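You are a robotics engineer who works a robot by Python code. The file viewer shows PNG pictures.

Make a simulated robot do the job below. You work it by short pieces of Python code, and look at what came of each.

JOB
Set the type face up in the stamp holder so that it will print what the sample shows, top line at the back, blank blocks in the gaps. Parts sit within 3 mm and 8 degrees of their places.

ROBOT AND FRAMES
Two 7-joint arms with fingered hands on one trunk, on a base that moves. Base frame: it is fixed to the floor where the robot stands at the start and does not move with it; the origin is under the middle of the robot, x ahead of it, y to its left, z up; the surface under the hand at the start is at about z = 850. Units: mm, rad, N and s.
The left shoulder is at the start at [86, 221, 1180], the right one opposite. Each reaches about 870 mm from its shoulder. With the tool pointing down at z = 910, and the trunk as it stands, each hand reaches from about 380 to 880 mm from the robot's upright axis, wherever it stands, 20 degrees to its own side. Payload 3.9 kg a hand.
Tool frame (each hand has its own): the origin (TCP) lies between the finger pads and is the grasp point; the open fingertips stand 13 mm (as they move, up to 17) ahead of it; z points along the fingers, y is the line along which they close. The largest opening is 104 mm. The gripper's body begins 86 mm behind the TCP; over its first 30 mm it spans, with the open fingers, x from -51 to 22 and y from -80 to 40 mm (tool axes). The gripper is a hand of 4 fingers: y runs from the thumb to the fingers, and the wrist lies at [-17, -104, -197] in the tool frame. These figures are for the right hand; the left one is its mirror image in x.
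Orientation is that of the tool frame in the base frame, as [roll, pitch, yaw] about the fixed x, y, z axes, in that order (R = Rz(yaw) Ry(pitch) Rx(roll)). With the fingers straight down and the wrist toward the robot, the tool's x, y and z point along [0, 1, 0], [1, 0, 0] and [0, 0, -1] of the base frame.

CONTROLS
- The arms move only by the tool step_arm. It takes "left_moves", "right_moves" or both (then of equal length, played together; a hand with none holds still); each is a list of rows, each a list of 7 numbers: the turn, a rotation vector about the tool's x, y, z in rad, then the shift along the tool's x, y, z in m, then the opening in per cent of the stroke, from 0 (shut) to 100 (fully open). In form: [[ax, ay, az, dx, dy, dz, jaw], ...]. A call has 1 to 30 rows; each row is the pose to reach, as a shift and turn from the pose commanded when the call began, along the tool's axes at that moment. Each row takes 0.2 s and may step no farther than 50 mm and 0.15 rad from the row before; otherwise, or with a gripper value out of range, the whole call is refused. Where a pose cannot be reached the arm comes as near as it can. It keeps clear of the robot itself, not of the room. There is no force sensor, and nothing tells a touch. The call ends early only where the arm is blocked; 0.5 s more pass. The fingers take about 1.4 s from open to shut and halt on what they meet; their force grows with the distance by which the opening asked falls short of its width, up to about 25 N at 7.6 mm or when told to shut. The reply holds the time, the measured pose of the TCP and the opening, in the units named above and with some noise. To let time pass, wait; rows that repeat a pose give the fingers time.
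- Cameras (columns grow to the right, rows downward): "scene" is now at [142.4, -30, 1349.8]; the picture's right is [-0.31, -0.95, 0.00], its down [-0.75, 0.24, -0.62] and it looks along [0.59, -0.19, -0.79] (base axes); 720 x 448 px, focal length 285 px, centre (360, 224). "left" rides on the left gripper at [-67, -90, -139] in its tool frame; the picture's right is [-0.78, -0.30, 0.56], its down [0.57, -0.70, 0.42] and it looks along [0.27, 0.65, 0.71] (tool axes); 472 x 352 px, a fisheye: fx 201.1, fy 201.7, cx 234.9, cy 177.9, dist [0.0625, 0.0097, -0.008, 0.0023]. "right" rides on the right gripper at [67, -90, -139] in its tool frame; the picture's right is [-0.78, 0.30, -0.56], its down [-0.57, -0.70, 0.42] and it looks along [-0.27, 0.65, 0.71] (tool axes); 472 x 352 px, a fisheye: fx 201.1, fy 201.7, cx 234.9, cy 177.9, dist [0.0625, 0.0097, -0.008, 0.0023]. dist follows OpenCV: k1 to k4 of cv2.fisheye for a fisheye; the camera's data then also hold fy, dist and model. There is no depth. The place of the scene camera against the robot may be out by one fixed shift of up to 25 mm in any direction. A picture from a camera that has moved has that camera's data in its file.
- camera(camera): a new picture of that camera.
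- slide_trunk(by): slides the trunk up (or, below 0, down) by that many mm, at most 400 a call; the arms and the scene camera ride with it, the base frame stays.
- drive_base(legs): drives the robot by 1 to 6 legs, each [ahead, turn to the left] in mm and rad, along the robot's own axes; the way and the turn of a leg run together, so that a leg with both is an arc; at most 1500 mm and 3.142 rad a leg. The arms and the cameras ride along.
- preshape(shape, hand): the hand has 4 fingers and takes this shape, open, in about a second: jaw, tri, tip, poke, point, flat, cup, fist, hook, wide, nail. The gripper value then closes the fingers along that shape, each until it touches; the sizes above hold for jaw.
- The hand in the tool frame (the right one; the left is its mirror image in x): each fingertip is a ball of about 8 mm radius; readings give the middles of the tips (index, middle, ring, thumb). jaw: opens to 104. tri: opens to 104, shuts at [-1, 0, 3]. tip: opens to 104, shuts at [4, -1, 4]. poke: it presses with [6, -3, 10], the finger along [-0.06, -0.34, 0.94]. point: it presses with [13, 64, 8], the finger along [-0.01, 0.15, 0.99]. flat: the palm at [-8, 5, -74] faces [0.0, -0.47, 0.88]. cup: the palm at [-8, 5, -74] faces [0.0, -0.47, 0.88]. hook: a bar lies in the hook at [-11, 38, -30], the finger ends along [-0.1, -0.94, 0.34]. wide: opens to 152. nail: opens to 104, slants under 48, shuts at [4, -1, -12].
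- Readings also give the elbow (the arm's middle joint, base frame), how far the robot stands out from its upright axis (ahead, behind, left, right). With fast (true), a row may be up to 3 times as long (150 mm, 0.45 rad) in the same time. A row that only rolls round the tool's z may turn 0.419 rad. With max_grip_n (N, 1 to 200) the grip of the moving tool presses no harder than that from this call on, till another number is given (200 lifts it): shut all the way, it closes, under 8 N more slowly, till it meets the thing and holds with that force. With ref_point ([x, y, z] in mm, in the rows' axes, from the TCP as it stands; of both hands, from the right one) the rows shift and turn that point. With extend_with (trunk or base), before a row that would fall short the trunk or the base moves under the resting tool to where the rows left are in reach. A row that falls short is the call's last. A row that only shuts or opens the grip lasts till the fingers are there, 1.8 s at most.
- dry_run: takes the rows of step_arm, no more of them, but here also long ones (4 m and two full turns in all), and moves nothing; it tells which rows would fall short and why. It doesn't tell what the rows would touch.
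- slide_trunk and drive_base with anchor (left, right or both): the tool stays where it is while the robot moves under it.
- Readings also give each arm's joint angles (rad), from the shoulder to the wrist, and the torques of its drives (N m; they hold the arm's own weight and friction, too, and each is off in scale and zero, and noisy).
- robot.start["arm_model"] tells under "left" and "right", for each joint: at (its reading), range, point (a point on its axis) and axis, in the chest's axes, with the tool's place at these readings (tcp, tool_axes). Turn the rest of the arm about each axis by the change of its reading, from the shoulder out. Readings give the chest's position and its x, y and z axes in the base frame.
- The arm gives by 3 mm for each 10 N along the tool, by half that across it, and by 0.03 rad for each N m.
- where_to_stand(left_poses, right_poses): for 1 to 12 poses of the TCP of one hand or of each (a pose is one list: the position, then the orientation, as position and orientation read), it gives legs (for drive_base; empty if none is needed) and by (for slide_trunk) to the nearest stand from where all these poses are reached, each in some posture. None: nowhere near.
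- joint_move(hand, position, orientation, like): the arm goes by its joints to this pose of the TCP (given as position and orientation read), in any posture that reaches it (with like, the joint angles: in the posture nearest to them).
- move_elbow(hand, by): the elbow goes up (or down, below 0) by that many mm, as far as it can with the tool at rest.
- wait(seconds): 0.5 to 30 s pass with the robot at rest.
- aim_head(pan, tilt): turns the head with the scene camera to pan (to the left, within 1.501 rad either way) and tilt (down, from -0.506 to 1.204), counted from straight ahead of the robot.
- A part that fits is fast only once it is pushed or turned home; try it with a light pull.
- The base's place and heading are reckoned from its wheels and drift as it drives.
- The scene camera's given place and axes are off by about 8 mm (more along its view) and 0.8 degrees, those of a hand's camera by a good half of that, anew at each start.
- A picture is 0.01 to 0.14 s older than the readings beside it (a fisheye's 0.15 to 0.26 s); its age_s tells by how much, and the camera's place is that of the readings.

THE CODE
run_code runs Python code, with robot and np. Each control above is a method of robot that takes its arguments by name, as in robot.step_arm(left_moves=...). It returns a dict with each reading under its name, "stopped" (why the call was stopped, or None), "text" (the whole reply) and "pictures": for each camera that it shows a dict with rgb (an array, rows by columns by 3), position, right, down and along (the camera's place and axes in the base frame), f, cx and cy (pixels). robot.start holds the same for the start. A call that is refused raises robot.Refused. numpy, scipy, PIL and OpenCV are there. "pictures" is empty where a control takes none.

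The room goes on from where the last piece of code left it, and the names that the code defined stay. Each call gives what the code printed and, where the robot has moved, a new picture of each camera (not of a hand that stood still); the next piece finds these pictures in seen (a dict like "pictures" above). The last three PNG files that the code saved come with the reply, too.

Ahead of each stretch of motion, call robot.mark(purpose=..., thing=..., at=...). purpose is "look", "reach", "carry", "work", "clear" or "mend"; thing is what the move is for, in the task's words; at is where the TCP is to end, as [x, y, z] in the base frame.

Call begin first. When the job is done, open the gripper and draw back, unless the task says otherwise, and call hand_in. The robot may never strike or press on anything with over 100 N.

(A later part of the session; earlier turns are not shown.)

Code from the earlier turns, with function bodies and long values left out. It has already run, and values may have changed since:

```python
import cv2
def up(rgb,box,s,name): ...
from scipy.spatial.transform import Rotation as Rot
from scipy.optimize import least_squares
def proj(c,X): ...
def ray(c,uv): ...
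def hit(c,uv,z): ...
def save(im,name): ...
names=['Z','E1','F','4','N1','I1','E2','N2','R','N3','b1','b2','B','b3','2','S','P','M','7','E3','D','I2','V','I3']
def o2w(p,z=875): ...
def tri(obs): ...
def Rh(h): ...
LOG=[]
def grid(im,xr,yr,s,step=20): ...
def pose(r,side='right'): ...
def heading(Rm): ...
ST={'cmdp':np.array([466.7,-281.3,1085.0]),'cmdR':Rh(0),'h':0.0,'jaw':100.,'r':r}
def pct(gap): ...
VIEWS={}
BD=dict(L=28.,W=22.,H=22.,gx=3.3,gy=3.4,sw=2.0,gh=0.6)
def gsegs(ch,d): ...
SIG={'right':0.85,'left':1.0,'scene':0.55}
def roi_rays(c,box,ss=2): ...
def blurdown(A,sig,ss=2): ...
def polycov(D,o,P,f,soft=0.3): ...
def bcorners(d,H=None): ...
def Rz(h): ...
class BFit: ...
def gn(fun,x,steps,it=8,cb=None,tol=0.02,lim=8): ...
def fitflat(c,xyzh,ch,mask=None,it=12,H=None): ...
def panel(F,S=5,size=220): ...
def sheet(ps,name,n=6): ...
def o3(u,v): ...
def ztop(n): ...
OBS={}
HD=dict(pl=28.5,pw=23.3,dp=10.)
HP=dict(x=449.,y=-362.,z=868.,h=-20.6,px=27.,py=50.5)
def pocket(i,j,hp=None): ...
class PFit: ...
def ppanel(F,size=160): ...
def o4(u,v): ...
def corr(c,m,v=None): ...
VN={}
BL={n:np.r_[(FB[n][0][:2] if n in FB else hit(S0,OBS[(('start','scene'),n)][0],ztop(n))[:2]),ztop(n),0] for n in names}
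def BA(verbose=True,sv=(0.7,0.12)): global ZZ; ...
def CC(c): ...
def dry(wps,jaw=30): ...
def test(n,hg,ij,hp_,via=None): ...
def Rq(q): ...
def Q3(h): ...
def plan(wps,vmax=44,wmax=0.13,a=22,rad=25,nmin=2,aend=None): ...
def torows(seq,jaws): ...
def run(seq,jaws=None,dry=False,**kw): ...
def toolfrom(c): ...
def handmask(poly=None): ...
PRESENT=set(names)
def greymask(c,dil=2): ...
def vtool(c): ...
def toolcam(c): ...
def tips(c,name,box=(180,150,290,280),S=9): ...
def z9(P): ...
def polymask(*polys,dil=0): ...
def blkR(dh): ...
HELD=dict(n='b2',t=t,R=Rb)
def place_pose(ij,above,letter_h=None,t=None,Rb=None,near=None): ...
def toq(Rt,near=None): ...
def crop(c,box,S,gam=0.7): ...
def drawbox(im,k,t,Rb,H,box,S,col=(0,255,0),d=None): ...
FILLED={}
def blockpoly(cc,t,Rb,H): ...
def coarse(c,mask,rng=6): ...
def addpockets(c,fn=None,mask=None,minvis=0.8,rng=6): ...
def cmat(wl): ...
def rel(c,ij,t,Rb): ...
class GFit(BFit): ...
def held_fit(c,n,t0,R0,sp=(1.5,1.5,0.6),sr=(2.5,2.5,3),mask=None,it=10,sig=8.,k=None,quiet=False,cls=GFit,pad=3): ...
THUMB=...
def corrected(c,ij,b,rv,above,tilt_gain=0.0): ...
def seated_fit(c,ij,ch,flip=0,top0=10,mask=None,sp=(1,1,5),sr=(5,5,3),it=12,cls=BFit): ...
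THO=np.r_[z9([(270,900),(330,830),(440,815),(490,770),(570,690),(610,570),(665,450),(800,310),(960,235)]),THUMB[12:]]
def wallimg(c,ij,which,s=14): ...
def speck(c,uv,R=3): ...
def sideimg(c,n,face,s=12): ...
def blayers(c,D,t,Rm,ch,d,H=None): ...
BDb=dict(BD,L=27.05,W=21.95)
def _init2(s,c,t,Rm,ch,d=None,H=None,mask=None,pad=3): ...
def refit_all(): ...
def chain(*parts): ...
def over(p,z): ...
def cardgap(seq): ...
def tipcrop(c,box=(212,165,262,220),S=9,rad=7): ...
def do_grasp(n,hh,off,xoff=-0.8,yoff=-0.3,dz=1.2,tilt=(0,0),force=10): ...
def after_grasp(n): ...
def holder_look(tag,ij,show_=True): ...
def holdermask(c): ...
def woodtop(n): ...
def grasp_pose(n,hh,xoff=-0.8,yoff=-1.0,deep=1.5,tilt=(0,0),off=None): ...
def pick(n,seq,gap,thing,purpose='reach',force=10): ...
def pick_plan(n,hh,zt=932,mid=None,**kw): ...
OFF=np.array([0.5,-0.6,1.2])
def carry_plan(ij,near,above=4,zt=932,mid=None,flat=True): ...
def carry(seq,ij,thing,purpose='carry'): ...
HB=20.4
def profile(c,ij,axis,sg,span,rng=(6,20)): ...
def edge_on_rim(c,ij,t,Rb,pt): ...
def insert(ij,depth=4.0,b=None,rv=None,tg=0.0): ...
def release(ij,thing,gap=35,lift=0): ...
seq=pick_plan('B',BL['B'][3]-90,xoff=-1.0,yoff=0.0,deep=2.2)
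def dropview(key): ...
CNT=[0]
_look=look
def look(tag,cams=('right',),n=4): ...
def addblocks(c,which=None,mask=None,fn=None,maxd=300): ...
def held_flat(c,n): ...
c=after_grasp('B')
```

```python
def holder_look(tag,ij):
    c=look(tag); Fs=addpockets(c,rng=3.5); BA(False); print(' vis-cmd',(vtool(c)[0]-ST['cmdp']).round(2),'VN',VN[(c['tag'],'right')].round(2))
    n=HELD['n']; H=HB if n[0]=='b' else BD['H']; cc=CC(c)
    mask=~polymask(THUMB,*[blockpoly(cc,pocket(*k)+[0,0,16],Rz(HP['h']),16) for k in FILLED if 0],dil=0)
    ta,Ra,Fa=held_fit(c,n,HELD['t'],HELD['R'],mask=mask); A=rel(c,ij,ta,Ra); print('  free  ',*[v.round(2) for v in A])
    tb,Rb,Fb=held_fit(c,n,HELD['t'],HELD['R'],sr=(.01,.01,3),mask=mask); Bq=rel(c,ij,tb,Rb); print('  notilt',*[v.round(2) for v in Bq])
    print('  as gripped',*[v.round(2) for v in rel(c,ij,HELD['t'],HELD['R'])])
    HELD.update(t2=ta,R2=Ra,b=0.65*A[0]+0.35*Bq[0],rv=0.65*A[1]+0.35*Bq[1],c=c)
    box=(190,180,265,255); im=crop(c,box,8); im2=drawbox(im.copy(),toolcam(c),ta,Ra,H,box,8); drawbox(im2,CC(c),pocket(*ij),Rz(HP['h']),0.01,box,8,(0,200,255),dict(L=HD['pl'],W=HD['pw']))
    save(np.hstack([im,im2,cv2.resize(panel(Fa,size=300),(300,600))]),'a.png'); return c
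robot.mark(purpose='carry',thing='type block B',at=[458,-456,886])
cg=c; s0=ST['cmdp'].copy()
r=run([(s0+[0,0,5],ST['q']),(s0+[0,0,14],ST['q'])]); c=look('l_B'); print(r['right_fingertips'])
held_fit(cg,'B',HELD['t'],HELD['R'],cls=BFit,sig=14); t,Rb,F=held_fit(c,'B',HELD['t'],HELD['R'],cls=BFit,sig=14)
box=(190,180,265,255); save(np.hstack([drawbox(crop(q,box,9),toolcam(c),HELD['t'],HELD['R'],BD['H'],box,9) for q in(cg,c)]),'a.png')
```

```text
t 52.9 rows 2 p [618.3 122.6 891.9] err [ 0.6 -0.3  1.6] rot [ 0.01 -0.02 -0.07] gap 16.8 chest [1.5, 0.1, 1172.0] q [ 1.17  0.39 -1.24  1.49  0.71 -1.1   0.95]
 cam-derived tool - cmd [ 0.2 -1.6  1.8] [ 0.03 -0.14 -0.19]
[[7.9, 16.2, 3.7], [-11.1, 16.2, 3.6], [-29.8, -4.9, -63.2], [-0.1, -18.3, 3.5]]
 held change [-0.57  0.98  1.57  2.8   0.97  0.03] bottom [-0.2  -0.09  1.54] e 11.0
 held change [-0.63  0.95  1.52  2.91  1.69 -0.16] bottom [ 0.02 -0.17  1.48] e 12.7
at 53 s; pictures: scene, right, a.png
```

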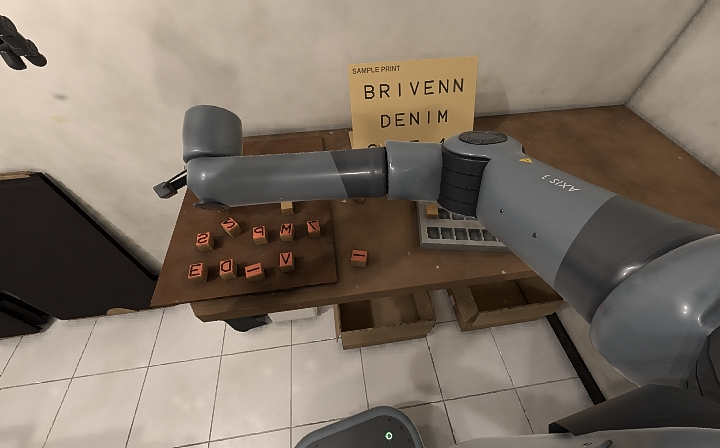

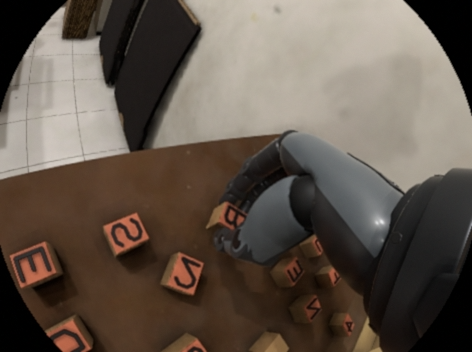

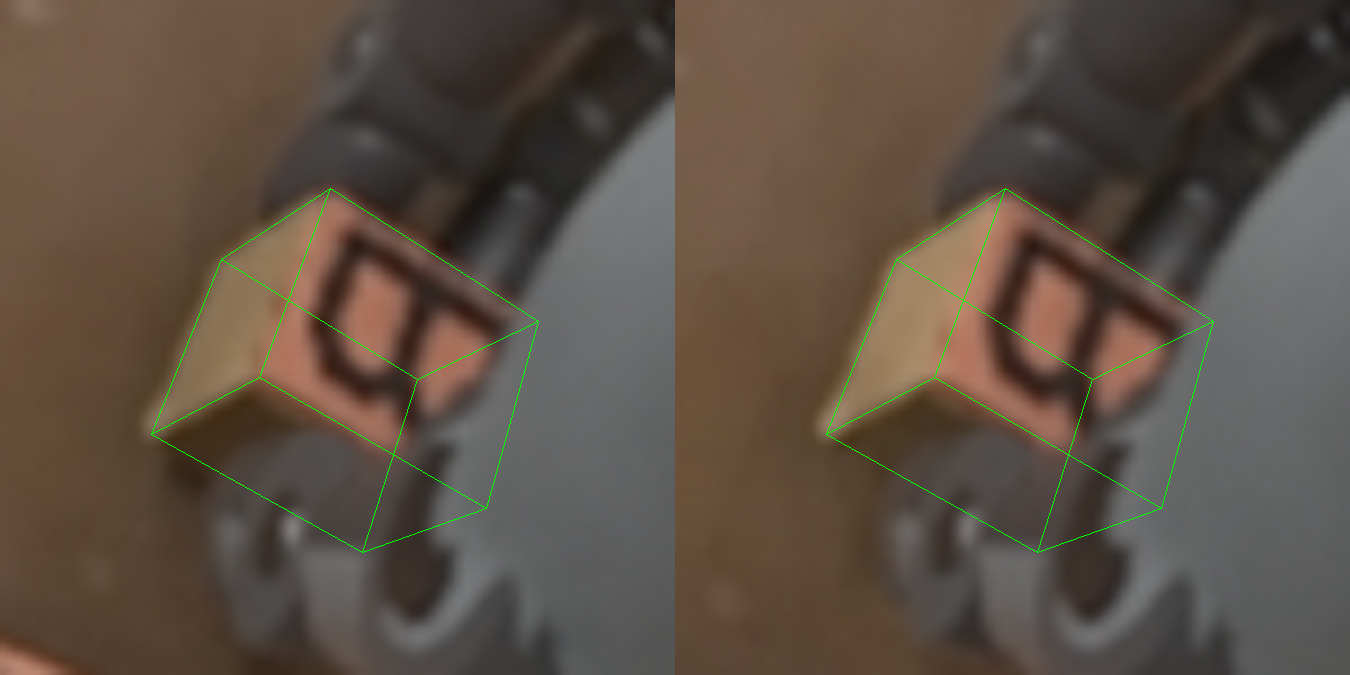

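```python
BD.update(Lw=27.0,Ww=22.0); BDb.update(Lw=27.05,Ww=21.95)
def blayers(c,D,t,Rm,ch,d,H=None):
    o=Rm.T@(c['position']-t); Dl=D@Rm; f=c['f']; rt=0 if ch=='b' else d['rt']
    T,_=bcorners(d,H); M=T-[0,0,rt]
    Tw,Bt=bcorners(dict(L=d['Lw'],W=d['Ww'],H=d['H']),H) if ch!='b' else bcorners(d,H); Mw=Tw-[0,0,rt]
    top=polycov(Dl,o,T,f); Ls=[]; rub=np.zeros(D.shape[:2])
    for i in range(4):
        j=(i+1)%4; m=(T[i]+T[j])/2; n=m/np.linalg.norm(m)
        if (o-m)@n>0.8:
            Ls.append(polycov(Dl,o,np.array([Mw[i],Mw[j],Bt[j],Bt[i]]),f))
            if rt: rub=rub+polycov(Dl,o,np.array([T[i],T[j],Mw[j],Mw[i]]),f)
        else: Ls.append(np.zeros(D.shape[:2]))
    g=np.zeros(D.shape[:2]); S=gsegs(ch,d)
    if len(S):
        for gh in (0.,2*d['gh']):
            tt=(gh-o[2])/Dl[...,2]; X=o[0]+Dl[...,0]*tt; Y=o[1]+Dl[...,1]*tt; dist=np.full(X.shape,1e9)
            for a,b in S:
                e=b-a; s=np.clip(((X-a[0])*e[0]+(Y-a[1])*e[1])/(e@e),0,1); dist=np.minimum(dist,np.hypot(X-a[0]-s*e[0],Y-a[1]-s*e[1]))
            g=np.maximum(g,np.clip((d['sw']/2-dist)*f/np.linalg.norm(o)/0.6+0.5,0,1))
    return [top*(1-g),g]+[l*(1-g) for l in Ls]+[rub*(1-g)]
V=lambda tg:VIEWS[(tg,'right')]
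sets=[(V(tg),n) for tg,ns in(('hB',['Z','E2','P','M']),('g_b2',['Z','N1','P','M']),('pre_B',['N2','2','S','D','E3','I2']),(cg['tag'],['2','S','N2'])) for n in ns]
keys=['L','W','H','Lw','Ww','rt','gh']; poses={i:BL[n].copy() for i,(cq,n) in enumerate(sets)}
for rep in range(3):
    Fs=[]
    for i,(cq,n) in enumerate(sets):
        poses[i],e,F=fitflat(CC(cq),poses[i],n[0],mask=~(greymask(cq)|handmask()),it=5); Fs.append(F)
    x,_=gn(lambda x:np.concatenate([F.res(*F.pose,dict(BD,**dict(zip(keys,x)))).ravel() for F in Fs]),[BD[k] for k in keys],[.2,.2,.4,.2,.2,.15,.1],it=3)
    BD.update(zip(keys,map(float,x))); print({k:round(v,2) for k,v in BD.items()},np.mean([np.sqrt(np.mean(np.minimum(F.e,40)**2)) for F in Fs]).round(2))
t,Rb,F=held_flat(cg,'B'); held_fit(cg,'B',t,Rb,cls=BFit,sig=14)
```

```text
{'L': 26.31, 'W': 21.4, 'H': 21.46, 'gx': 3.18, 'gy': 3.55, 'sw': 2.47, 'gh': 0.82, 'rt': 3.1, 'Lw': 26.7, 'Ww': 21.94} 10.58
{'L': 26.28, 'W': 21.32, 'H': 21.27, 'gx': 3.18, 'gy': 3.55, 'sw': 2.47, 'gh': 0.82, 'rt': 3.44, 'Lw': 26.54, 'Ww': 21.98} 10.33
{'L': 26.28, 'W': 21.28, 'H': 21.17, 'gx': 3.18, 'gy': 3.55, 'sw': 2.47, 'gh': 0.81, 'rt': 3.65, 'Lw': 26.46, 'Ww': 22.04} 10.31
B moved [-0.3 -0.4  0.   1.2] in tool [-0.47 -0.37 -4.16] dh 91.3 e 13.9
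 held change [-0.39  0.72  1.19  3.02  1.23 -0.09] bottom [ 0.06 -0.39  1.16] e 12.1
at 53 s; pictures: none, as the robot has not moved
```

```python
YC=np.array([[.299,.587,.114],[-.1687,-.3313,.5],[.5,-.4187,-.0813]]).T*[1.7,1.7,1.7]; YCi=np.linalg.inv(YC)
OPT=dict(sc=1.3,gam=1.0,wl=1.0)
_B0=BFit
class BFit(_B0):
    grey=False; wl=1.0
    def lay2(s,t,Rm,d=None):
        L=blayers(s.c,s.D,t,Rm,s.ch,d or s.d,s.H); A=np.stack(L,-1).astype(np.float32)
        return blurdown(A,s.sig),blurdown(A,np.hypot(s.sig,OPT['sc']))
    def res(s,t,Rm,d=None,full=False):
        Y=(100*(np.maximum(s.I,1)/100)**OPT['gam']/OPT['gam'])@YC; out=[]
        for A,ch,wt in zip(s.lay2(t,Rm,d),([0],[1,2]),(s.wl,1.)):
            bg=1-A.sum(-1,keepdims=True); Bs=np.concatenate([A,A[...,:1]*s.U[...,None],A[...,:1]*s.V[...,None],bg if(s.grey and ch[0]) else bg*s.sec],-1)
            a=Bs[s.m]*s.w[:,None]; y=Y[s.m][:,ch]*s.w[:,None]; co=np.linalg.solve(a.T@a+1e-3*np.eye(a.shape[1]),a.T@y); out.append(Bs@co if full else (y-a@co)*wt)
        out=np.concatenate(out,-1)
        return 100*(np.maximum(out@YCi*OPT['gam']/100,1e-4))**(1/OPT['gam']) if full else out
    def reweight(s,t,Rm,d=None,k=12.):
        s.e=np.linalg.norm((((s.res(t,Rm,d,True)-s.I)@YC)*[s.wl,1,1])[s.m],axis=1); s.w=1/np.sqrt(1+(s.e/k)**2)
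BD.update(rt=2.2,H=22.,L=26.4,W=21.5,Lw=26.8,Ww=21.9)
Fs=[fitflat(CC(cq),poses[i],n[0],mask=~(greymask(cq)|handmask()),it=4)[2] for i,(cq,n) in enumerate(sets)]
def score():
    for F in Fs: F.w=np.ones(F.m.sum()); F.reweight(*F.pose)
    return np.mean([np.sqrt(np.mean(np.minimum(F.e,40)**2)) for F in Fs]).round(2)
for gam in(1.0,1.6,2.2):
    for sc in(0.,0.8,1.2,1.6):
        OPT.update(gam=gam,sc=sc); print(gam,sc,score(),end=' | ')
    print()
```

```text
1.0 0.0 10.7 | 1.0 0.8 10.3 | 1.0 1.2 10.19 | 1.0 1.6 10.34 | 
1.6 0.0 11.63 | 1.6 0.8 11.2 | 1.6 1.2 11.55 | 1.6 1.6 12.53 | 
2.2 0.0 14.61 | 2.2 0.8 14.78 | 2.2 1.2 16.26 | 2.2 1.6 18.2 |
at 53 s; pictures: none, as the robot has not moved
```

```python
OPT.update(gam=1.0,sc=1.1)
keys=['L','W','H','Lw','Ww','rt','gh','sw','gx','gy']
for rep in range(3):
    Fs=[]
    for i,(cq,n) in enumerate(sets):
        poses[i],e,F=fitflat(CC(cq),poses[i],n[0],mask=~(greymask(cq)|handmask()),it=4); Fs.append(F)
    def fun(x):
        d=dict(BD,**dict(zip(keys,x[:-1])))
        for F in Fs: F.sig=x[-1]
        return np.concatenate([F.res(*F.pose,d).ravel() for F in Fs])
    x,_=gn(fun,[BD[k] for k in keys]+[SIG['right']],[.2,.2,.4,.2,.2,.15,.1,.1,.03,.03,.03],it=3)
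    BD.update(zip(keys,map(float,x[:-1]))); SIG['right']=float(x[-1]); print({k:round(v,2) for k,v in BD.items()},round(x[-1],2),score())
for tg,n in(('hB','b1'),('pre_b2','b1'),('pre_b2','b2'),('g_b2','b1'),('pre_B','b1'),('pre_B','b3')):
    cq=V(tg); xx,e,F=fitflat(CC(cq),BL[n],'b',mask=~(greymask(cq)|handmask()),H=HB); F.H=None
    x,_=gn(lambda x:F.res(F.pose[0]+[x[3],x[4],0],F.pose[1],dict(BDb,L=x[0],W=x[1],H=x[2])).ravel(),[27,22,20,0,0],[.2,.2,.4,.2,.2]); print(tg,n,x.round(2))
t,Rb,F=held_flat(cg,'B'); held_fit(cg,'B',t,Rb,cls=BFit,sig=14)
sheet([panel(F,size=220) for F in Fs[4:16]],'a.png',6)
```

```text
{'L': 26.31, 'W': 21.35, 'H': 21.47, 'gx': 3.17, 'gy': 3.54, 'sw': 2.57, 'gh': 0.79, 'rt': 2.72, 'Lw': 26.62, 'Ww': 21.93} 0.75 10.19
{'L': 26.27, 'W': 21.28, 'H': 21.29, 'gx': 3.17, 'gy': 3.54, 'sw': 2.62, 'gh': 0.78, 'rt': 3.09, 'Lw': 26.51, 'Ww': 21.99} 0.74 9.98
{'L': 26.25, 'W': 21.25, 'H': 21.21, 'gx': 3.17, 'gy': 3.53, 'sw': 2.65, 'gh': 0.76, 'rt': 3.34, 'Lw': 26.46, 'Ww': 22.03} 0.73 9.94
hB b1 [ 2.730e+01  2.213e+01  1.814e+01 -3.000e-02  2.000e-02]
pre_b2 b1 [27.11 22.05 19.88 -0.    0.04]
pre_b2 b2 [27.15 22.23 19.31 -0.03  0.06]
g_b2 b1 [27.1  22.02 19.51 -0.    0.04]
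pre_B b1 [27.49 22.26 17.87  0.08  0.07]
pre_B b3 [ 2.694e+01  2.201e+01  1.987e+01 -2.000e-02  3.000e-02]
B moved [-0.3 -0.4  0.   1.4] in tool [-0.48 -0.32 -4.16] dh 91.6 e 13.4
 held change [-0.21  0.41  0.7   2.95  1.05  0.05] bottom [ 0.18 -0.68  0.67] e 11.8
at 53 s; pictures: a.png
```

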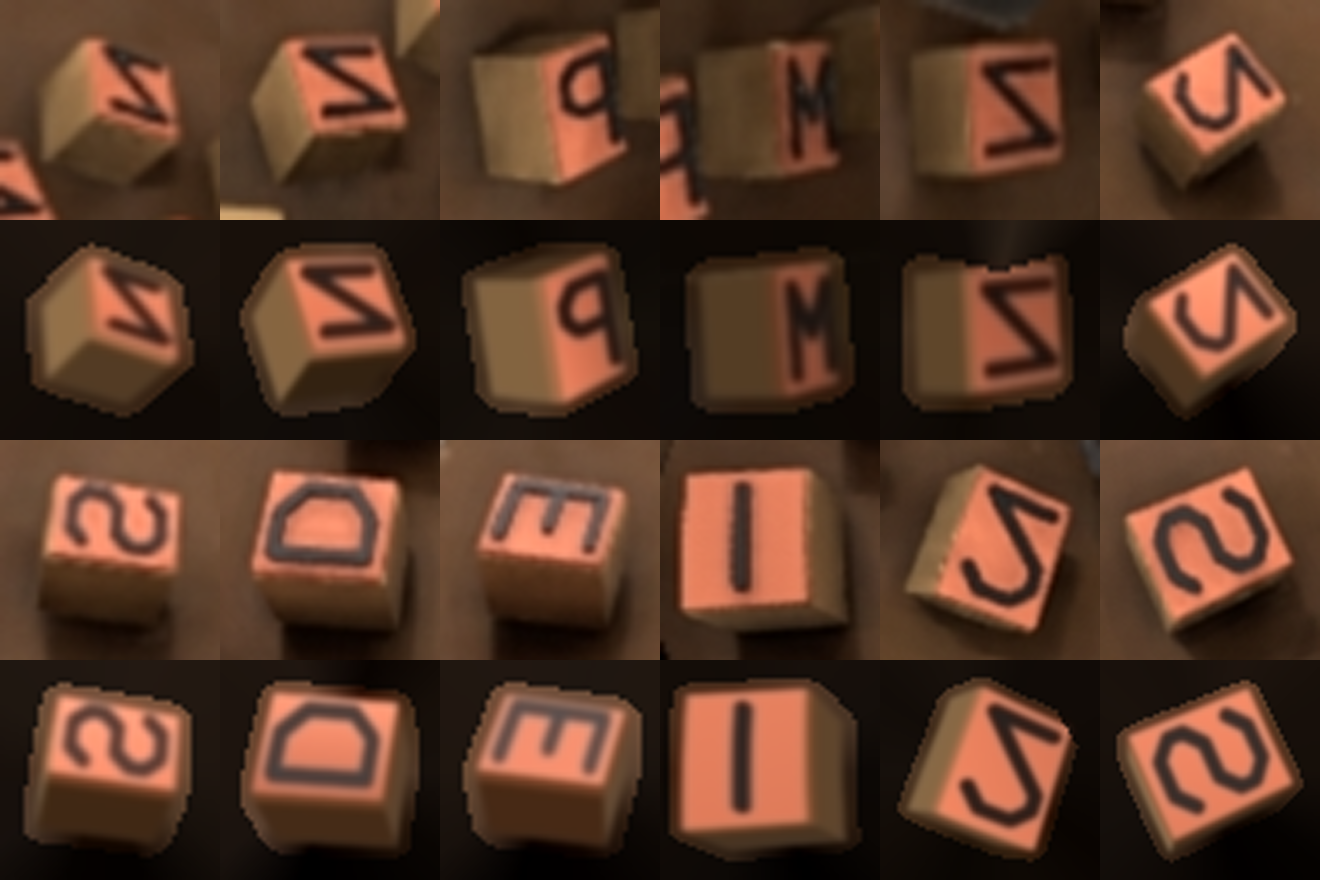

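```python
BD.update(L=26.25,W=21.25,Lw=27.0,Ww=22.0,H=22.0,rt=2.4); BDb.update(L=27.1,W=22.05); HB=20.0
class GFit(BFit): grey=True; wl=0.6
def held_fit(c,n,t0,R0,sp=(1.5,1.5,0.35),sr=(2,2,3),mask=None,it=9,sig=12.,k=None,quiet=False,cls=None,pad=3):
    k=toolcam(c) if k is None else k; H=HB if n[0]=='b' else BD['H']
    F=(cls or GFit)(k,t0,R0,n[0],H=H,mask=~polymask(THUMB) if mask is None else mask,pad=pad)
    P=lambda x:(t0+x[:3],Rot.from_rotvec(np.radians(x[3:])).as_matrix()@R0)
    def cb(x,kk):
        if kk in(2,4,6): F.setmask(*P(x))
        if kk>=2: F.reweight(*P(x))
    x,Hs=gn(lambda x:np.r_[F.res(*P(x)).ravel()/sig/2,x/np.r_[sp,sr]],np.zeros(6),[.15,.15,.15,.5,.5,.5],it,cb)
    F.pose=P(x); F.reweight(*F.pose); e=np.sqrt(np.mean(np.minimum(F.e,40)**2)); F.x=x
    F.db=(F.pose[0]+F.pose[1]@[0,0,-H])-(t0+R0@[0,0,-H])
    if not quiet: print(' held change',x.round(2),'bottom',F.db.round(2),'e',e.round(1))
    return F.pose[0],F.pose[1],F
def drawblk(im,k,t,Rb,n,box,S,col=(0,255,0)): return drawbox(im,k,t,Rb,HB if n[0]=='b' else BD['H'],box,S,col,dict(L=27,W=22))
def holder_look(tag,ij):
    c=look(tag); Fs=addpockets(c,rng=3.5); BA(False); print(' vis-cmd',(vtool(c)[0]-ST['cmdp']).round(2),'VN',VN[(c['tag'],'right')].round(2))
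    return measure(c,ij)
def measure(c,ij):
    n=HELD['n']; cc=CC(c); t,R=HELD['t'],HELD['R']; cls=BFit if any((ij[0],ij[1]+d) in FILLED for d in(-1,1)) else GFit
    if 'x0' not in HELD: HELD['x0']=held_fit(HELD['cg'],n,t,R,cls=BFit)[2].x
    ta,Ra,Fa=held_fit(c,n,t,R,cls=cls); A=rel(c,ij,ta,Ra); print('  free  ',*[v.round(2) for v in A])
    tb,Rb,Fb=held_fit(c,n,t,R,sr=(.01,.01,3),cls=cls); Bq=rel(c,ij,tb,Rb); print('  notilt',*[v.round(2) for v in Bq])
    dx=Fa.x-HELD['x0']; td,Rd=t+dx[:3],Rot.from_rotvec(np.radians(dx[3:])).as_matrix()@R; D=rel(c,ij,td,Rd); print('  differential',*[v.round(2) for v in D])
    print('  as gripped',*[v.round(2) for v in rel(c,ij,t,R)])
    HELD.update(t2=td,R2=Rd,b=(A[0]+Bq[0]+D[0])/3,rv=(A[1]+Bq[1]+D[1])/3,c=c); print('  => foot',HELD['b'].round(2),'turn',HELD['rv'].round(2))
    box=(190,180,265,255); im=crop(c,box,8); im2=drawblk(im.copy(),toolcam(c),td,Rd,n,box,8); drawbox(im2,CC(c),pocket(*ij),Rz(HP['h']),0.01,box,8,(0,200,255),dict(L=HD['pl'],W=HD['pw']))
    save(np.hstack([im,im2,cv2.resize(panel(Fa,size=300),(300,600))]),'a.png'); return c
def after_grasp(n):
    PRESENT.discard(n); c=look('g_'+n); print(' tips',ST['r']['right_fingertips'])
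    o=addblocks(c); BA(False); print(' marks',len(o),'vis-cmd',(vtool(c)[0]-ST['cmdp']).round(1))
    t,Rb,F=held_flat(c,n); HELD.clear(); HELD.update(n=n,t=t,R=Rb,flip=0,F=F,cg=c)
    box=(195,180,265,255); save(np.hstack([crop(c,box,8),drawblk(crop(c,box,8),toolcam(c),t,Rb,n,box,8),cv2.resize(panel(F,size=300),(300,600))]),'a.png'); return c
t,Rb,F=held_flat(cg,'B'); HELD.update(t=t,R=Rb,cg=cg)
def carry_plan(ij,near,above=3.5,zt=932,mid=None,flat=True):
    p,q=place_pose(ij,above,near=near); p=p-OFF
    if flat: q[1:]=0
    s0=ST['cmdp']; q0=ST['q']
    w=[(over(s0,zt),q0)]+(mid or [])+[(over(p,zt-4),q),(p,q)]
    seq=plan(w,rad=[24]+[60]*len(mid or [])+[22],a=16,aend=12); print(p.round(1),q.round(1),len(seq),'card',cardgap(seq),run(seq,dry=True)[:300] if len(seq)<=30 else 'long'); return seq
seq=carry_plan((0,6),-110); c=carry(seq,(0,6),'type block B')
```

```text
B moved [-0.2 -0.5  0.   1.8] in tool [-0.58 -0.32 -4.16] dh 91.9 e 12.9
[ 457.5 -455.1  889.7] [-113.3    0.     0. ] 24 card 120 every row is in reach
t 58.2 rows 24 p [ 457.4 -455.2  888.7] err [-0.1 -0.1 -1. ] rot [ 0.05  0.04 -0.09] gap 0.0 chest [0.3, -0.4, 1176.7] q [ 0.71  1.52 -1.01  2.03  1.16 -1.84  2.69]
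 tips [[6.9, 4.5, 2.5], [-11.4, 2.7, 3.3], [-29.8, -6.2, -58.4], [-0.2, -3.8, 2.2]] elbow [173.3, -499.3, 1182.1]
LOST
at 58 s; pictures: scene, right
```

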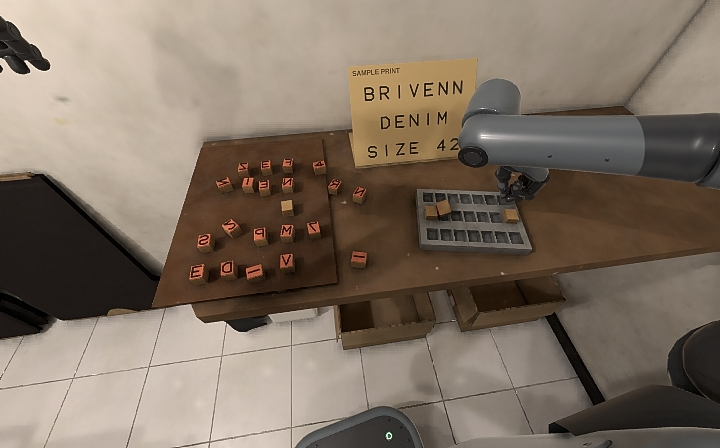

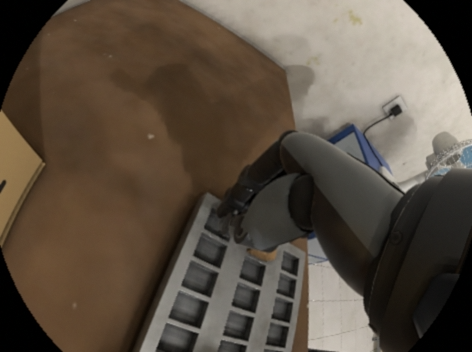

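```python
Sp=look('lostB2',('scene',),n=8); c=look('lostB2')
up(np.clip(Sp['rgb']*1.4,0,255).astype(np.uint8),(405,180,485,250),16,'a.png')
print(LOG[-1]['text'])
for r_ in LOG: print(r_['time'],r_['right_finger_gap'],r_['right_fingertips'][0],r_['right_fingertips'][1],r_['right_fingertips'][3],r_['right_fingertips'][2])
```

```text
cam-derived tool - cmd [-0.1 -1.7  1.4] [-0.2   0.1  -0.07]
time: 58.2
left_position: [560.1, 234.5, 1180.7]
left_orientation: [3.139, 0.0, 1.571]
left_finger_gap: 103.9
left_shape: jaw
left_fingertips: [[-12.3, 59.2, 3.2], [11.2, 60.5, 3.6], [34.9, 59.9, -0.9], [0.5, -59.5, 1.6]]
left_joint angles: [0.887, 0.857, -0.15, 2.072, 0.923, -2.002, 0.737]
left_joint torques: [13.97, 6.91, 6.1, 1.75, -0.76, 0.39, 0.09]
left_elbow: [298.8, 403.7, 1101.4]
right_position: [457.4, -455.2, 888.7]
right_orientation: [-3.141, 0.001, -0.408]
right_finger_gap: 0.0
right_shape: tri
right_fingertips: [[6.9, 4.5, 2.5], [-11.4, 2.7, 3.3], [-29.8, -6.2, -58.4], [-0.2, -3.8, 2.2]]
right_joint angles: [0.709, 1.518, -1.011, 2.032, 1.159, -1.84, 2.688]
right_joint torques: [11.68, 9.57, 8.81, 0.37, -1.23, -0.61, 0.18]
right_elbow: [173.3, -499.3, 1182.1]
right joints allow a turn about the tool's z of: [0.349, -1.92]
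trunk travel left (down, up): [-625.0, 315.0]
robot x, y, heading: [-0.5, 0.7, -0.0]
stands out: [636.0, 235.0, 482.0, 568.0]
chest position: [0.3, -0.4, 1176.7]
chest axes: [[1.0, 0.0, -0.0001], [0.0, 1.0, 0.0001], [0.0001, -0.0001, 1.0]]
head pan, tilt: [-0.314, 0.908]
0.9 103.9 [11.9, 58.8, 3.5] [-10.8, 59.9, 3.9] [-0.5, -59.8, 1.3] [-30.0, -7.0, -50.8]
3.8 46.2 [9.4, 30.9, 4.0] [-11.1, 31.3, 4.6] [-0.3, -31.6, 3.3] [-30.5, -5.5, -54.8]
5.1 35.9 [9.3, 25.4, 3.5] [-11.3, 27.9, 3.4] [0.0, -27.7, 2.7] [-30.1, -7.0, -53.8]
7.2 21.7 [9.0, 21.9, 4.8] [-10.9, 19.8, 3.8] [-0.2, -18.9, 3.0] [-29.3, -7.1, -56.4]
11.8 21.7 [9.1, 19.8, 3.3] [-10.7, 18.9, 3.8] [-0.2, -18.9, 3.0] [-29.4, -3.5, -65.3]
12.7 21.8 [9.1, 19.8, 3.3] [-10.7, 18.9, 3.8] [-0.2, -18.9, 3.0] [-29.4, -3.5, -65.3]
13.8 21.1 [9.1, 19.8, 3.3] [-10.7, 18.9, 3.8] [-0.2, -18.9, 3.0] [-29.4, -3.5, -65.3]
15.5 38.0 [8.2, 26.6, 4.9] [-11.2, 24.7, 4.8] [-0.1, -28.7, 3.7] [-29.5, -7.4, -53.9]
19.6 32.6 [8.4, 23.0, 4.1] [-11.0, 23.3, 3.8] [0.0, -24.8, 3.8] [-30.5, -6.8, -54.3]
21.6 19.5 [8.6, 17.8, 4.1] [-11.3, 15.5, 4.1] [0.0, -17.4, 2.9] [-29.5, -6.8, -54.8]
27.3 0.0 [6.3, 6.3, 3.9] [-10.2, 3.2, 2.1] [0.6, -4.1, 2.3] [-30.1, -5.2, -64.6]
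40.5 24.4 [9.7, 19.5, 4.0] [-9.8, 18.6, 2.9] [-0.2, -18.5, 2.2] [-29.6, -7.3, -59.2]
44.8 22.8 [9.1, 18.7, 4.1] [-11.2, 18.7, 3.7] [0.5, -18.4, 2.9] [-30.3, -5.0, -64.3]
45.7 22.8 [9.1, 18.7, 4.1] [-11.2, 18.7, 3.7] [0.5, -18.4, 2.9] [-30.3, -5.0, -64.3]
47.0 33.0 [9.1, 25.4, 3.9] [-10.8, 24.6, 3.8] [-1.1, -26.4, 2.7] [-30.0, -6.7, -55.3]
52.0 16.8 [7.9, 16.2, 3.7] [-11.1, 16.2, 3.6] [-0.1, -18.3, 3.5] [-29.9, -7.4, -58.4]
52.9 16.8 [7.9, 16.2, 3.7] [-11.1, 16.2, 3.6] [-0.1, -18.3, 3.5] [-29.8, -4.9, -63.2]
58.2 0.0 [6.9, 4.5, 2.5] [-11.4, 2.7, 3.3] [-0.2, -3.8, 2.2] [-29.8, -6.2, -58.4]
at 58 s; pictures: a.png
```

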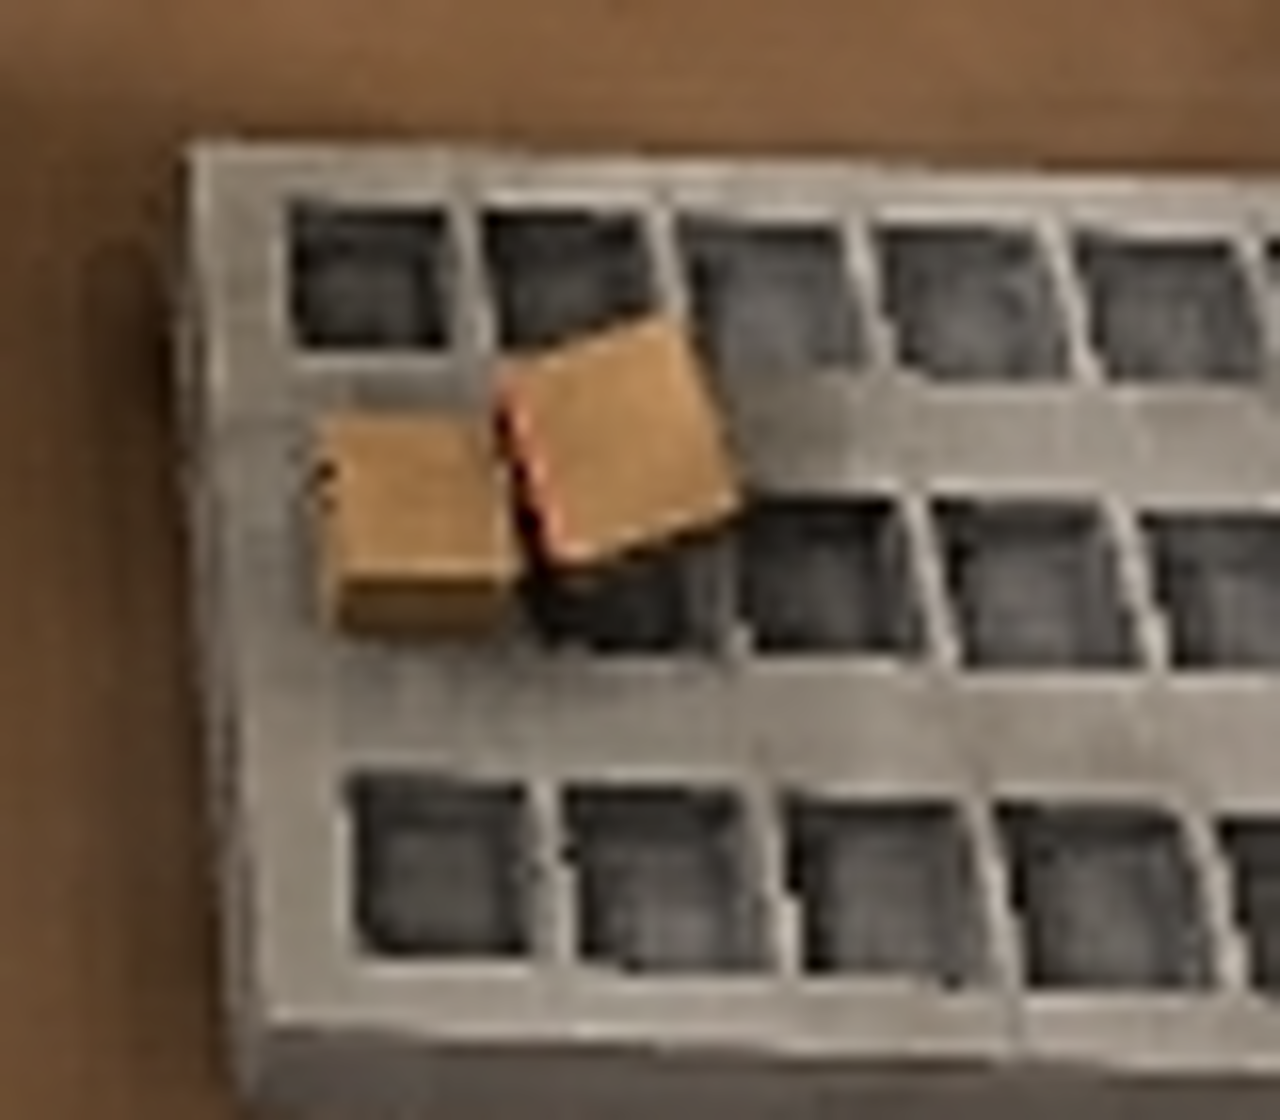

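```python
def scene_pockets(Sp,skip=()):
    cc=CC(Sp); key=(Sp['tag'],'scene'); n=0
    for i in range(3):
        for j in range(7):
            if (i,j) in FILLED or (i,j) in skip: continue
            F=PFit(cc,pocket(i,j),HP['h']); p=F.fit()
            if np.abs(F.x).max()<2.5: OBS[(key,(i,j))]=(proj(cc,p),None); n+=1
    for nn in ('R','N3','I3','V','M','7','b3','4'):
        if nn in PRESENT:
            x,e,F=fitflat(cc,BL[nn],nn[0],it=6,H=HB if nn[0]=='b' else None); OBS[(key,nn)]=(proj(cc,x[:3]),x[3])
    BA(False); print('scene pockets',n,VN[key].round(2))
scene_pockets(Sp,skip={(0,0),(0,1),(0,2),(1,1),(1,2),(0,5),(0,6),(1,5)})
k=CC(Sp); Rh_=Rz(HP['h']); P11=pocket(1,1)
px=lambda u,v:np.array([405+u/16-0.5,180+v/16-0.5])
# corners of the upper side face: far/near at the rubber, near/far at the base
obs=np.array([px(497,385),px(552,572),px(748,500),px(680,308)])
def Bpose(x): 
    R0=np.array([[1,0,0],[0,0,1],[0,-1,0.]])   # letter-up to the back, face to the left
    return P11+Rh_@x[:3],Rh_@Rot.from_euler('xyz',x[3:],degrees=True).as_matrix()@R0
loc=np.array([[13.3,-10.8,0],[-13.3,-10.8,0],[-13.5,-11,-22],[13.5,-11,-22]])
for z0 in(7,10,13):
    s=least_squares(lambda x:np.r_[((proj(k,loc@Bpose(x)[1].T+Bpose(x)[0])-obs)/0.3).ravel(),(x[2]-z0)/0.5],[5,10,z0,0,-25,15])
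    t,Rb=Bpose(s.x); T,Bt=bcorners(dict(L=27,W=22,H=22)); Cn=(np.r_[T,Bt]@Rb.T+t-P11)@Rh_
    print(z0,s.x.round(1),round(s.cost,1)); print(Cn.round(1).tolist())
    if z0==10: tB,RB=t,Rb
box=(420,190,465,230); im=crop(Sp,box,24); drawblk(im,k,tB,RB,'B',box,24); drawbox(im,k,P11,Rh_,.01,box,24,(0,200,255),dict(L=28,W=23)); drawbox(im,k,pocket(1,0)+[0,0,12.5],Rh_,12.5,box,24,(255,255,0),dict(L=27,W=22)); save(im,'a.png')
```

```text
scene pockets 11 [-0.06  0.02  0.12  0.01 -0.   -0.01]
7 [  5.4   9.5   7.1 -29.8 -15.2  15.2] 13.6
[[21.8, 8.3, 1.4], [14.1, 17.5, 19.9], [-11.0, 10.7, 12.8], [-3.3, 1.5, -5.6], [24.1, -10.9, 12.0], [16.4, -1.6, 30.4], [-8.8, -8.5, 23.3], [-1.1, -17.7, 4.9]]
10 [  2.6  10.4  10.1 -29.8 -14.4  14.7] 12.3
[[18.9, 9.1, 4.2], [11.5, 18.5, 22.7], [-13.8, 11.8, 16.0], [-6.4, 2.4, -2.5], [21.1, -10.1, 14.8], [13.8, -0.7, 33.3], [-11.5, -7.3, 26.6], [-4.2, -16.7, 8.1]]
13 [ -0.3  11.4  13.1 -29.9 -13.5  14.3] 11.0
[[15.9, 9.8, 7.0], [8.9, 19.4, 25.5], [-16.5, 12.9, 19.2], [-9.5, 3.4, 0.7], [18.1, -9.3, 17.7], [11.1, 0.3, 36.2], [-14.3, -6.2, 29.9], [-7.3, -15.7, 11.3]]
at 58 s; pictures: a.png
```

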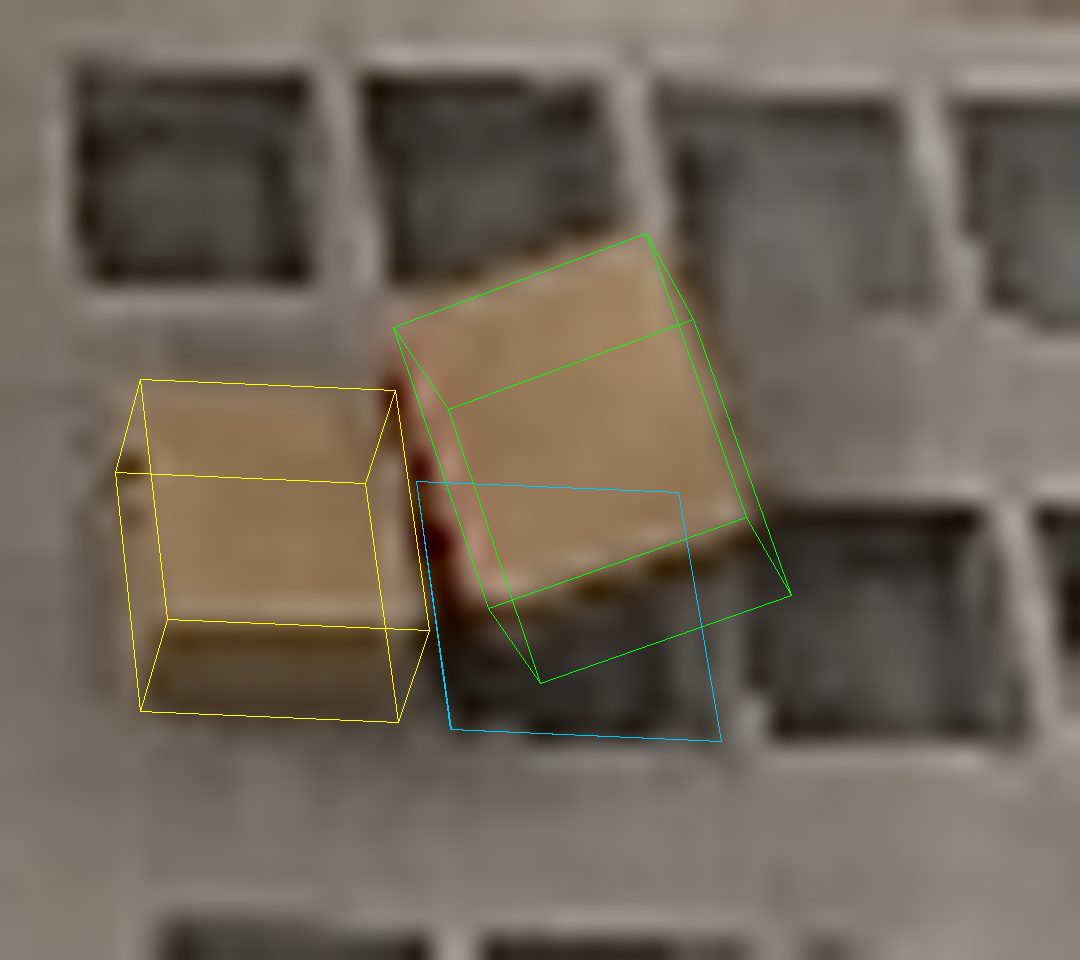

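```python
def fit6(k,t0,R0,ch='B',mask=None,sp=(4,4,4),sr=(20,20,20),it=14,pad=3):
    F=BFit(k,t0,R0,ch,mask=mask,pad=pad); cen=np.array([0,0,-11.])
    def P(x):
        R=Rot.from_rotvec(np.radians(x[3:])).as_matrix()@R0; return t0+R0@cen+x[:3]-R@cen,R
    def cb(x,kk):
        if kk in(2,4,6,8): F.setmask(*P(x))
        if kk>=2: F.reweight(*P(x),k=20.)
    x,Hs=gn(lambda x:np.r_[F.res(*P(x)).ravel()/25,x/np.r_[sp,sr]],np.zeros(6),[.3,.3,.3,1.5,1.5,1.5],it,cb,lim=5); F.pose=P(x); F.reweight(*F.pose); F.rms=np.sqrt(np.mean(np.minimum(F.e,60)**2)); return F
m=np.ones((448,720),np.uint8); cv2.fillPoly(m,[np.round(blockpoly(k,pocket(1,0)+[0,0,12.5],Rh_,12.5)).astype(np.int32)],0); m=m>0
ps=[]; FB2=[]
for e in((0,-35,15),(-10,-35,15),(10,-35,20),(0,-45,15),(0,-25,15)):
    t,Rb=Bpose(np.r_[2,10,8,e]); cen=t+Rb@[0,-11,-11]; want=hit(k,obs.mean(0),P11[2]+17); t=t+want-cen
    F=fit6(k,t,Rb,mask=m); t,Rb=F.pose; Cn=(np.r_[T,Bt]@Rb.T+t-P11)@Rh_
    eul=Rot.from_matrix(Rh_.T@Rb@np.array([[1,0,0],[0,0,1],[0,-1,0.]]).T).as_euler('xyz',degrees=True)
    print(e,eul.round(0),F.rms.round(1),'centre',Cn.mean(0).round(1)); FB2.append(F); ps.append(panel(F,size=280))
F=min(FB2,key=lambda F:F.rms); tB,RB=F.pose; print(((np.r_[T,Bt]@RB.T+tB-P11)@Rh_).round(1))
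sheet(ps,'a.png',5); im=crop(Sp,box,24); drawblk(im,k,tB,RB,'B',box,24); save(im,'b.png')
```

```text
(0, -35, 15) [-23. -40.  29.] 20.7 centre [ 9.3  3.6 16. ]
(-10, -35, 15) [-25. -40.  28.] 20.6 centre [12.6  2.  12.3]
(10, -35, 20) [-19. -41.  29.] 21.2 centre [10.5  4.  14.6]
(0, -45, 15) [-23. -40.  29.] 20.8 centre [10.   3.4 15.2]
(0, -25, 15) [-23. -39.  28.] 21.1 centre [10.3  3.2 14.6]
[[ 27.6  15.8   9.5]
 [ 12.   18.3  24.9]
 [ -6.4   8.5   7.7]
 [  9.2   6.1  -7.6]
 [ 31.6  -4.5  16.8]
 [ 16.   -2.1  32.2]
 [ -2.4 -11.8  15. ]
 [ 13.2 -14.3  -0.4]]
at 58 s; pictures: a.png, b.png
```

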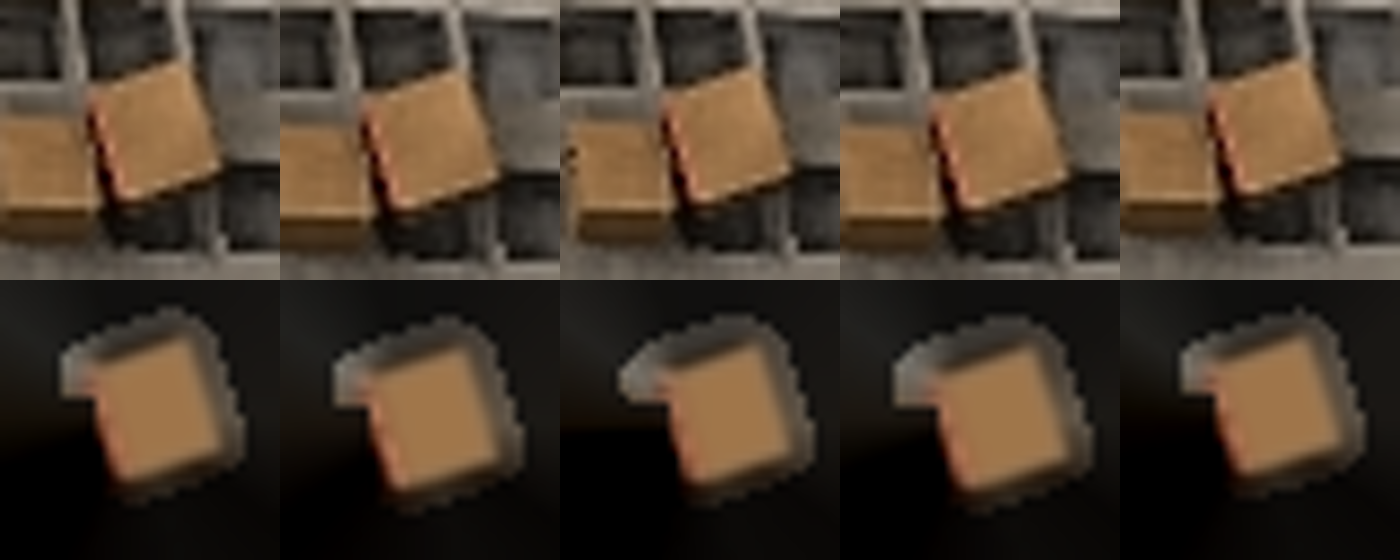

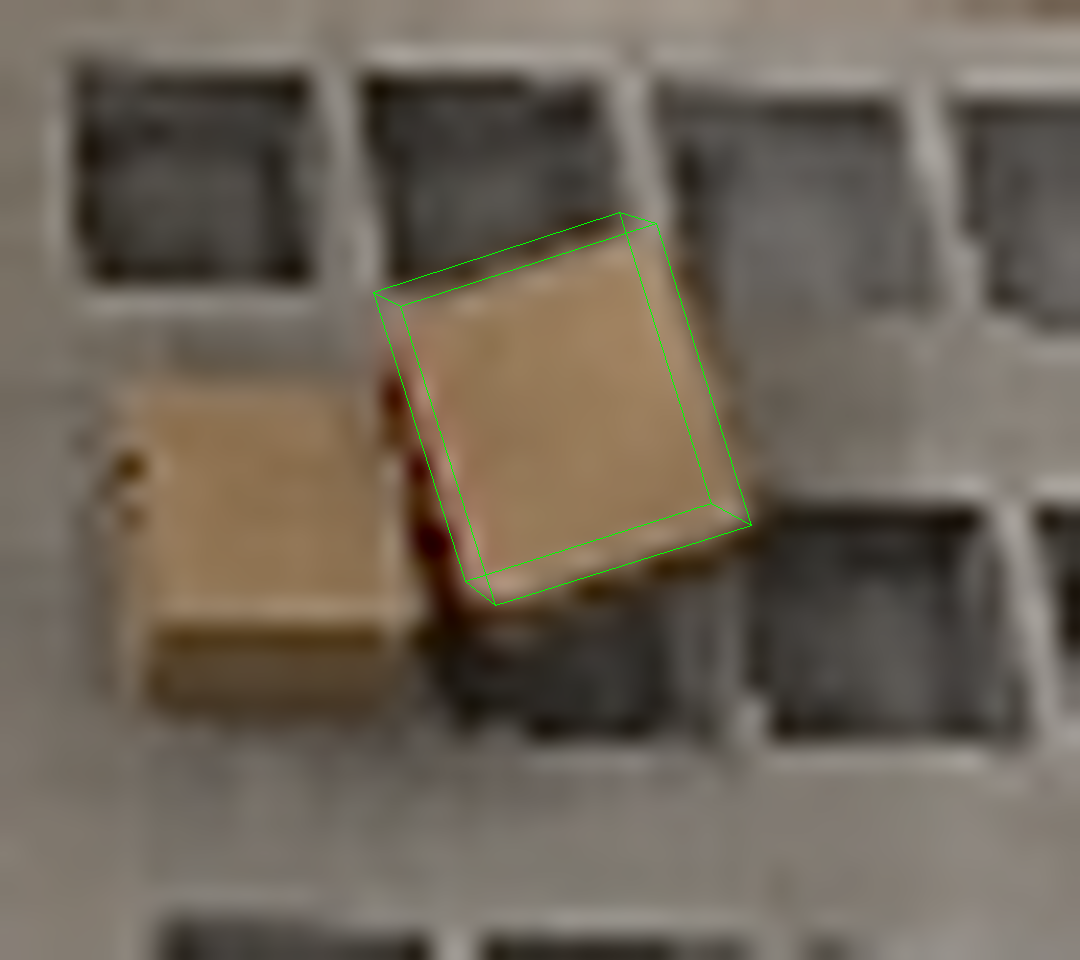

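```python
cB=P11+Rh_@[10,3,14]; tgt=cB+[0,0,58]
w=[(over(ST['cmdp'],925),ST['q']),(tgt,0)]
seq=plan(w,rad=20); print(tgt.round(),len(seq),cardgap(seq),run(seq,dry=True))
robot.mark(purpose='mend',thing='type block B',at=tgt.round().tolist())
r=run(seq,[0]*2+[pct(46)]*(len(seq)-2)); c=look('seeB',n=8); Sp2=look('seeB',('scene',))
save(crop(c,(150,170,290,310),9),'a.png')
```

```text
[ 471. -312.  941.] 19 136 every row is in reach
t 62.4 rows 19 p [ 471.6 -312.8  942.8] err [ 1.  -0.4  1.3] rot [-0.06  0.02  0.01] gap 45.1 chest [0.4, -0.3, 1176.7] q [ 0.57  1.98 -0.98  2.48  0.78 -0.67  1.28]
 cam-derived tool - cmd [ 1.4 -2.   2.1] [ 0.01 -0.01 -0.11]
at 62 s; pictures: scene, right, a.png
```

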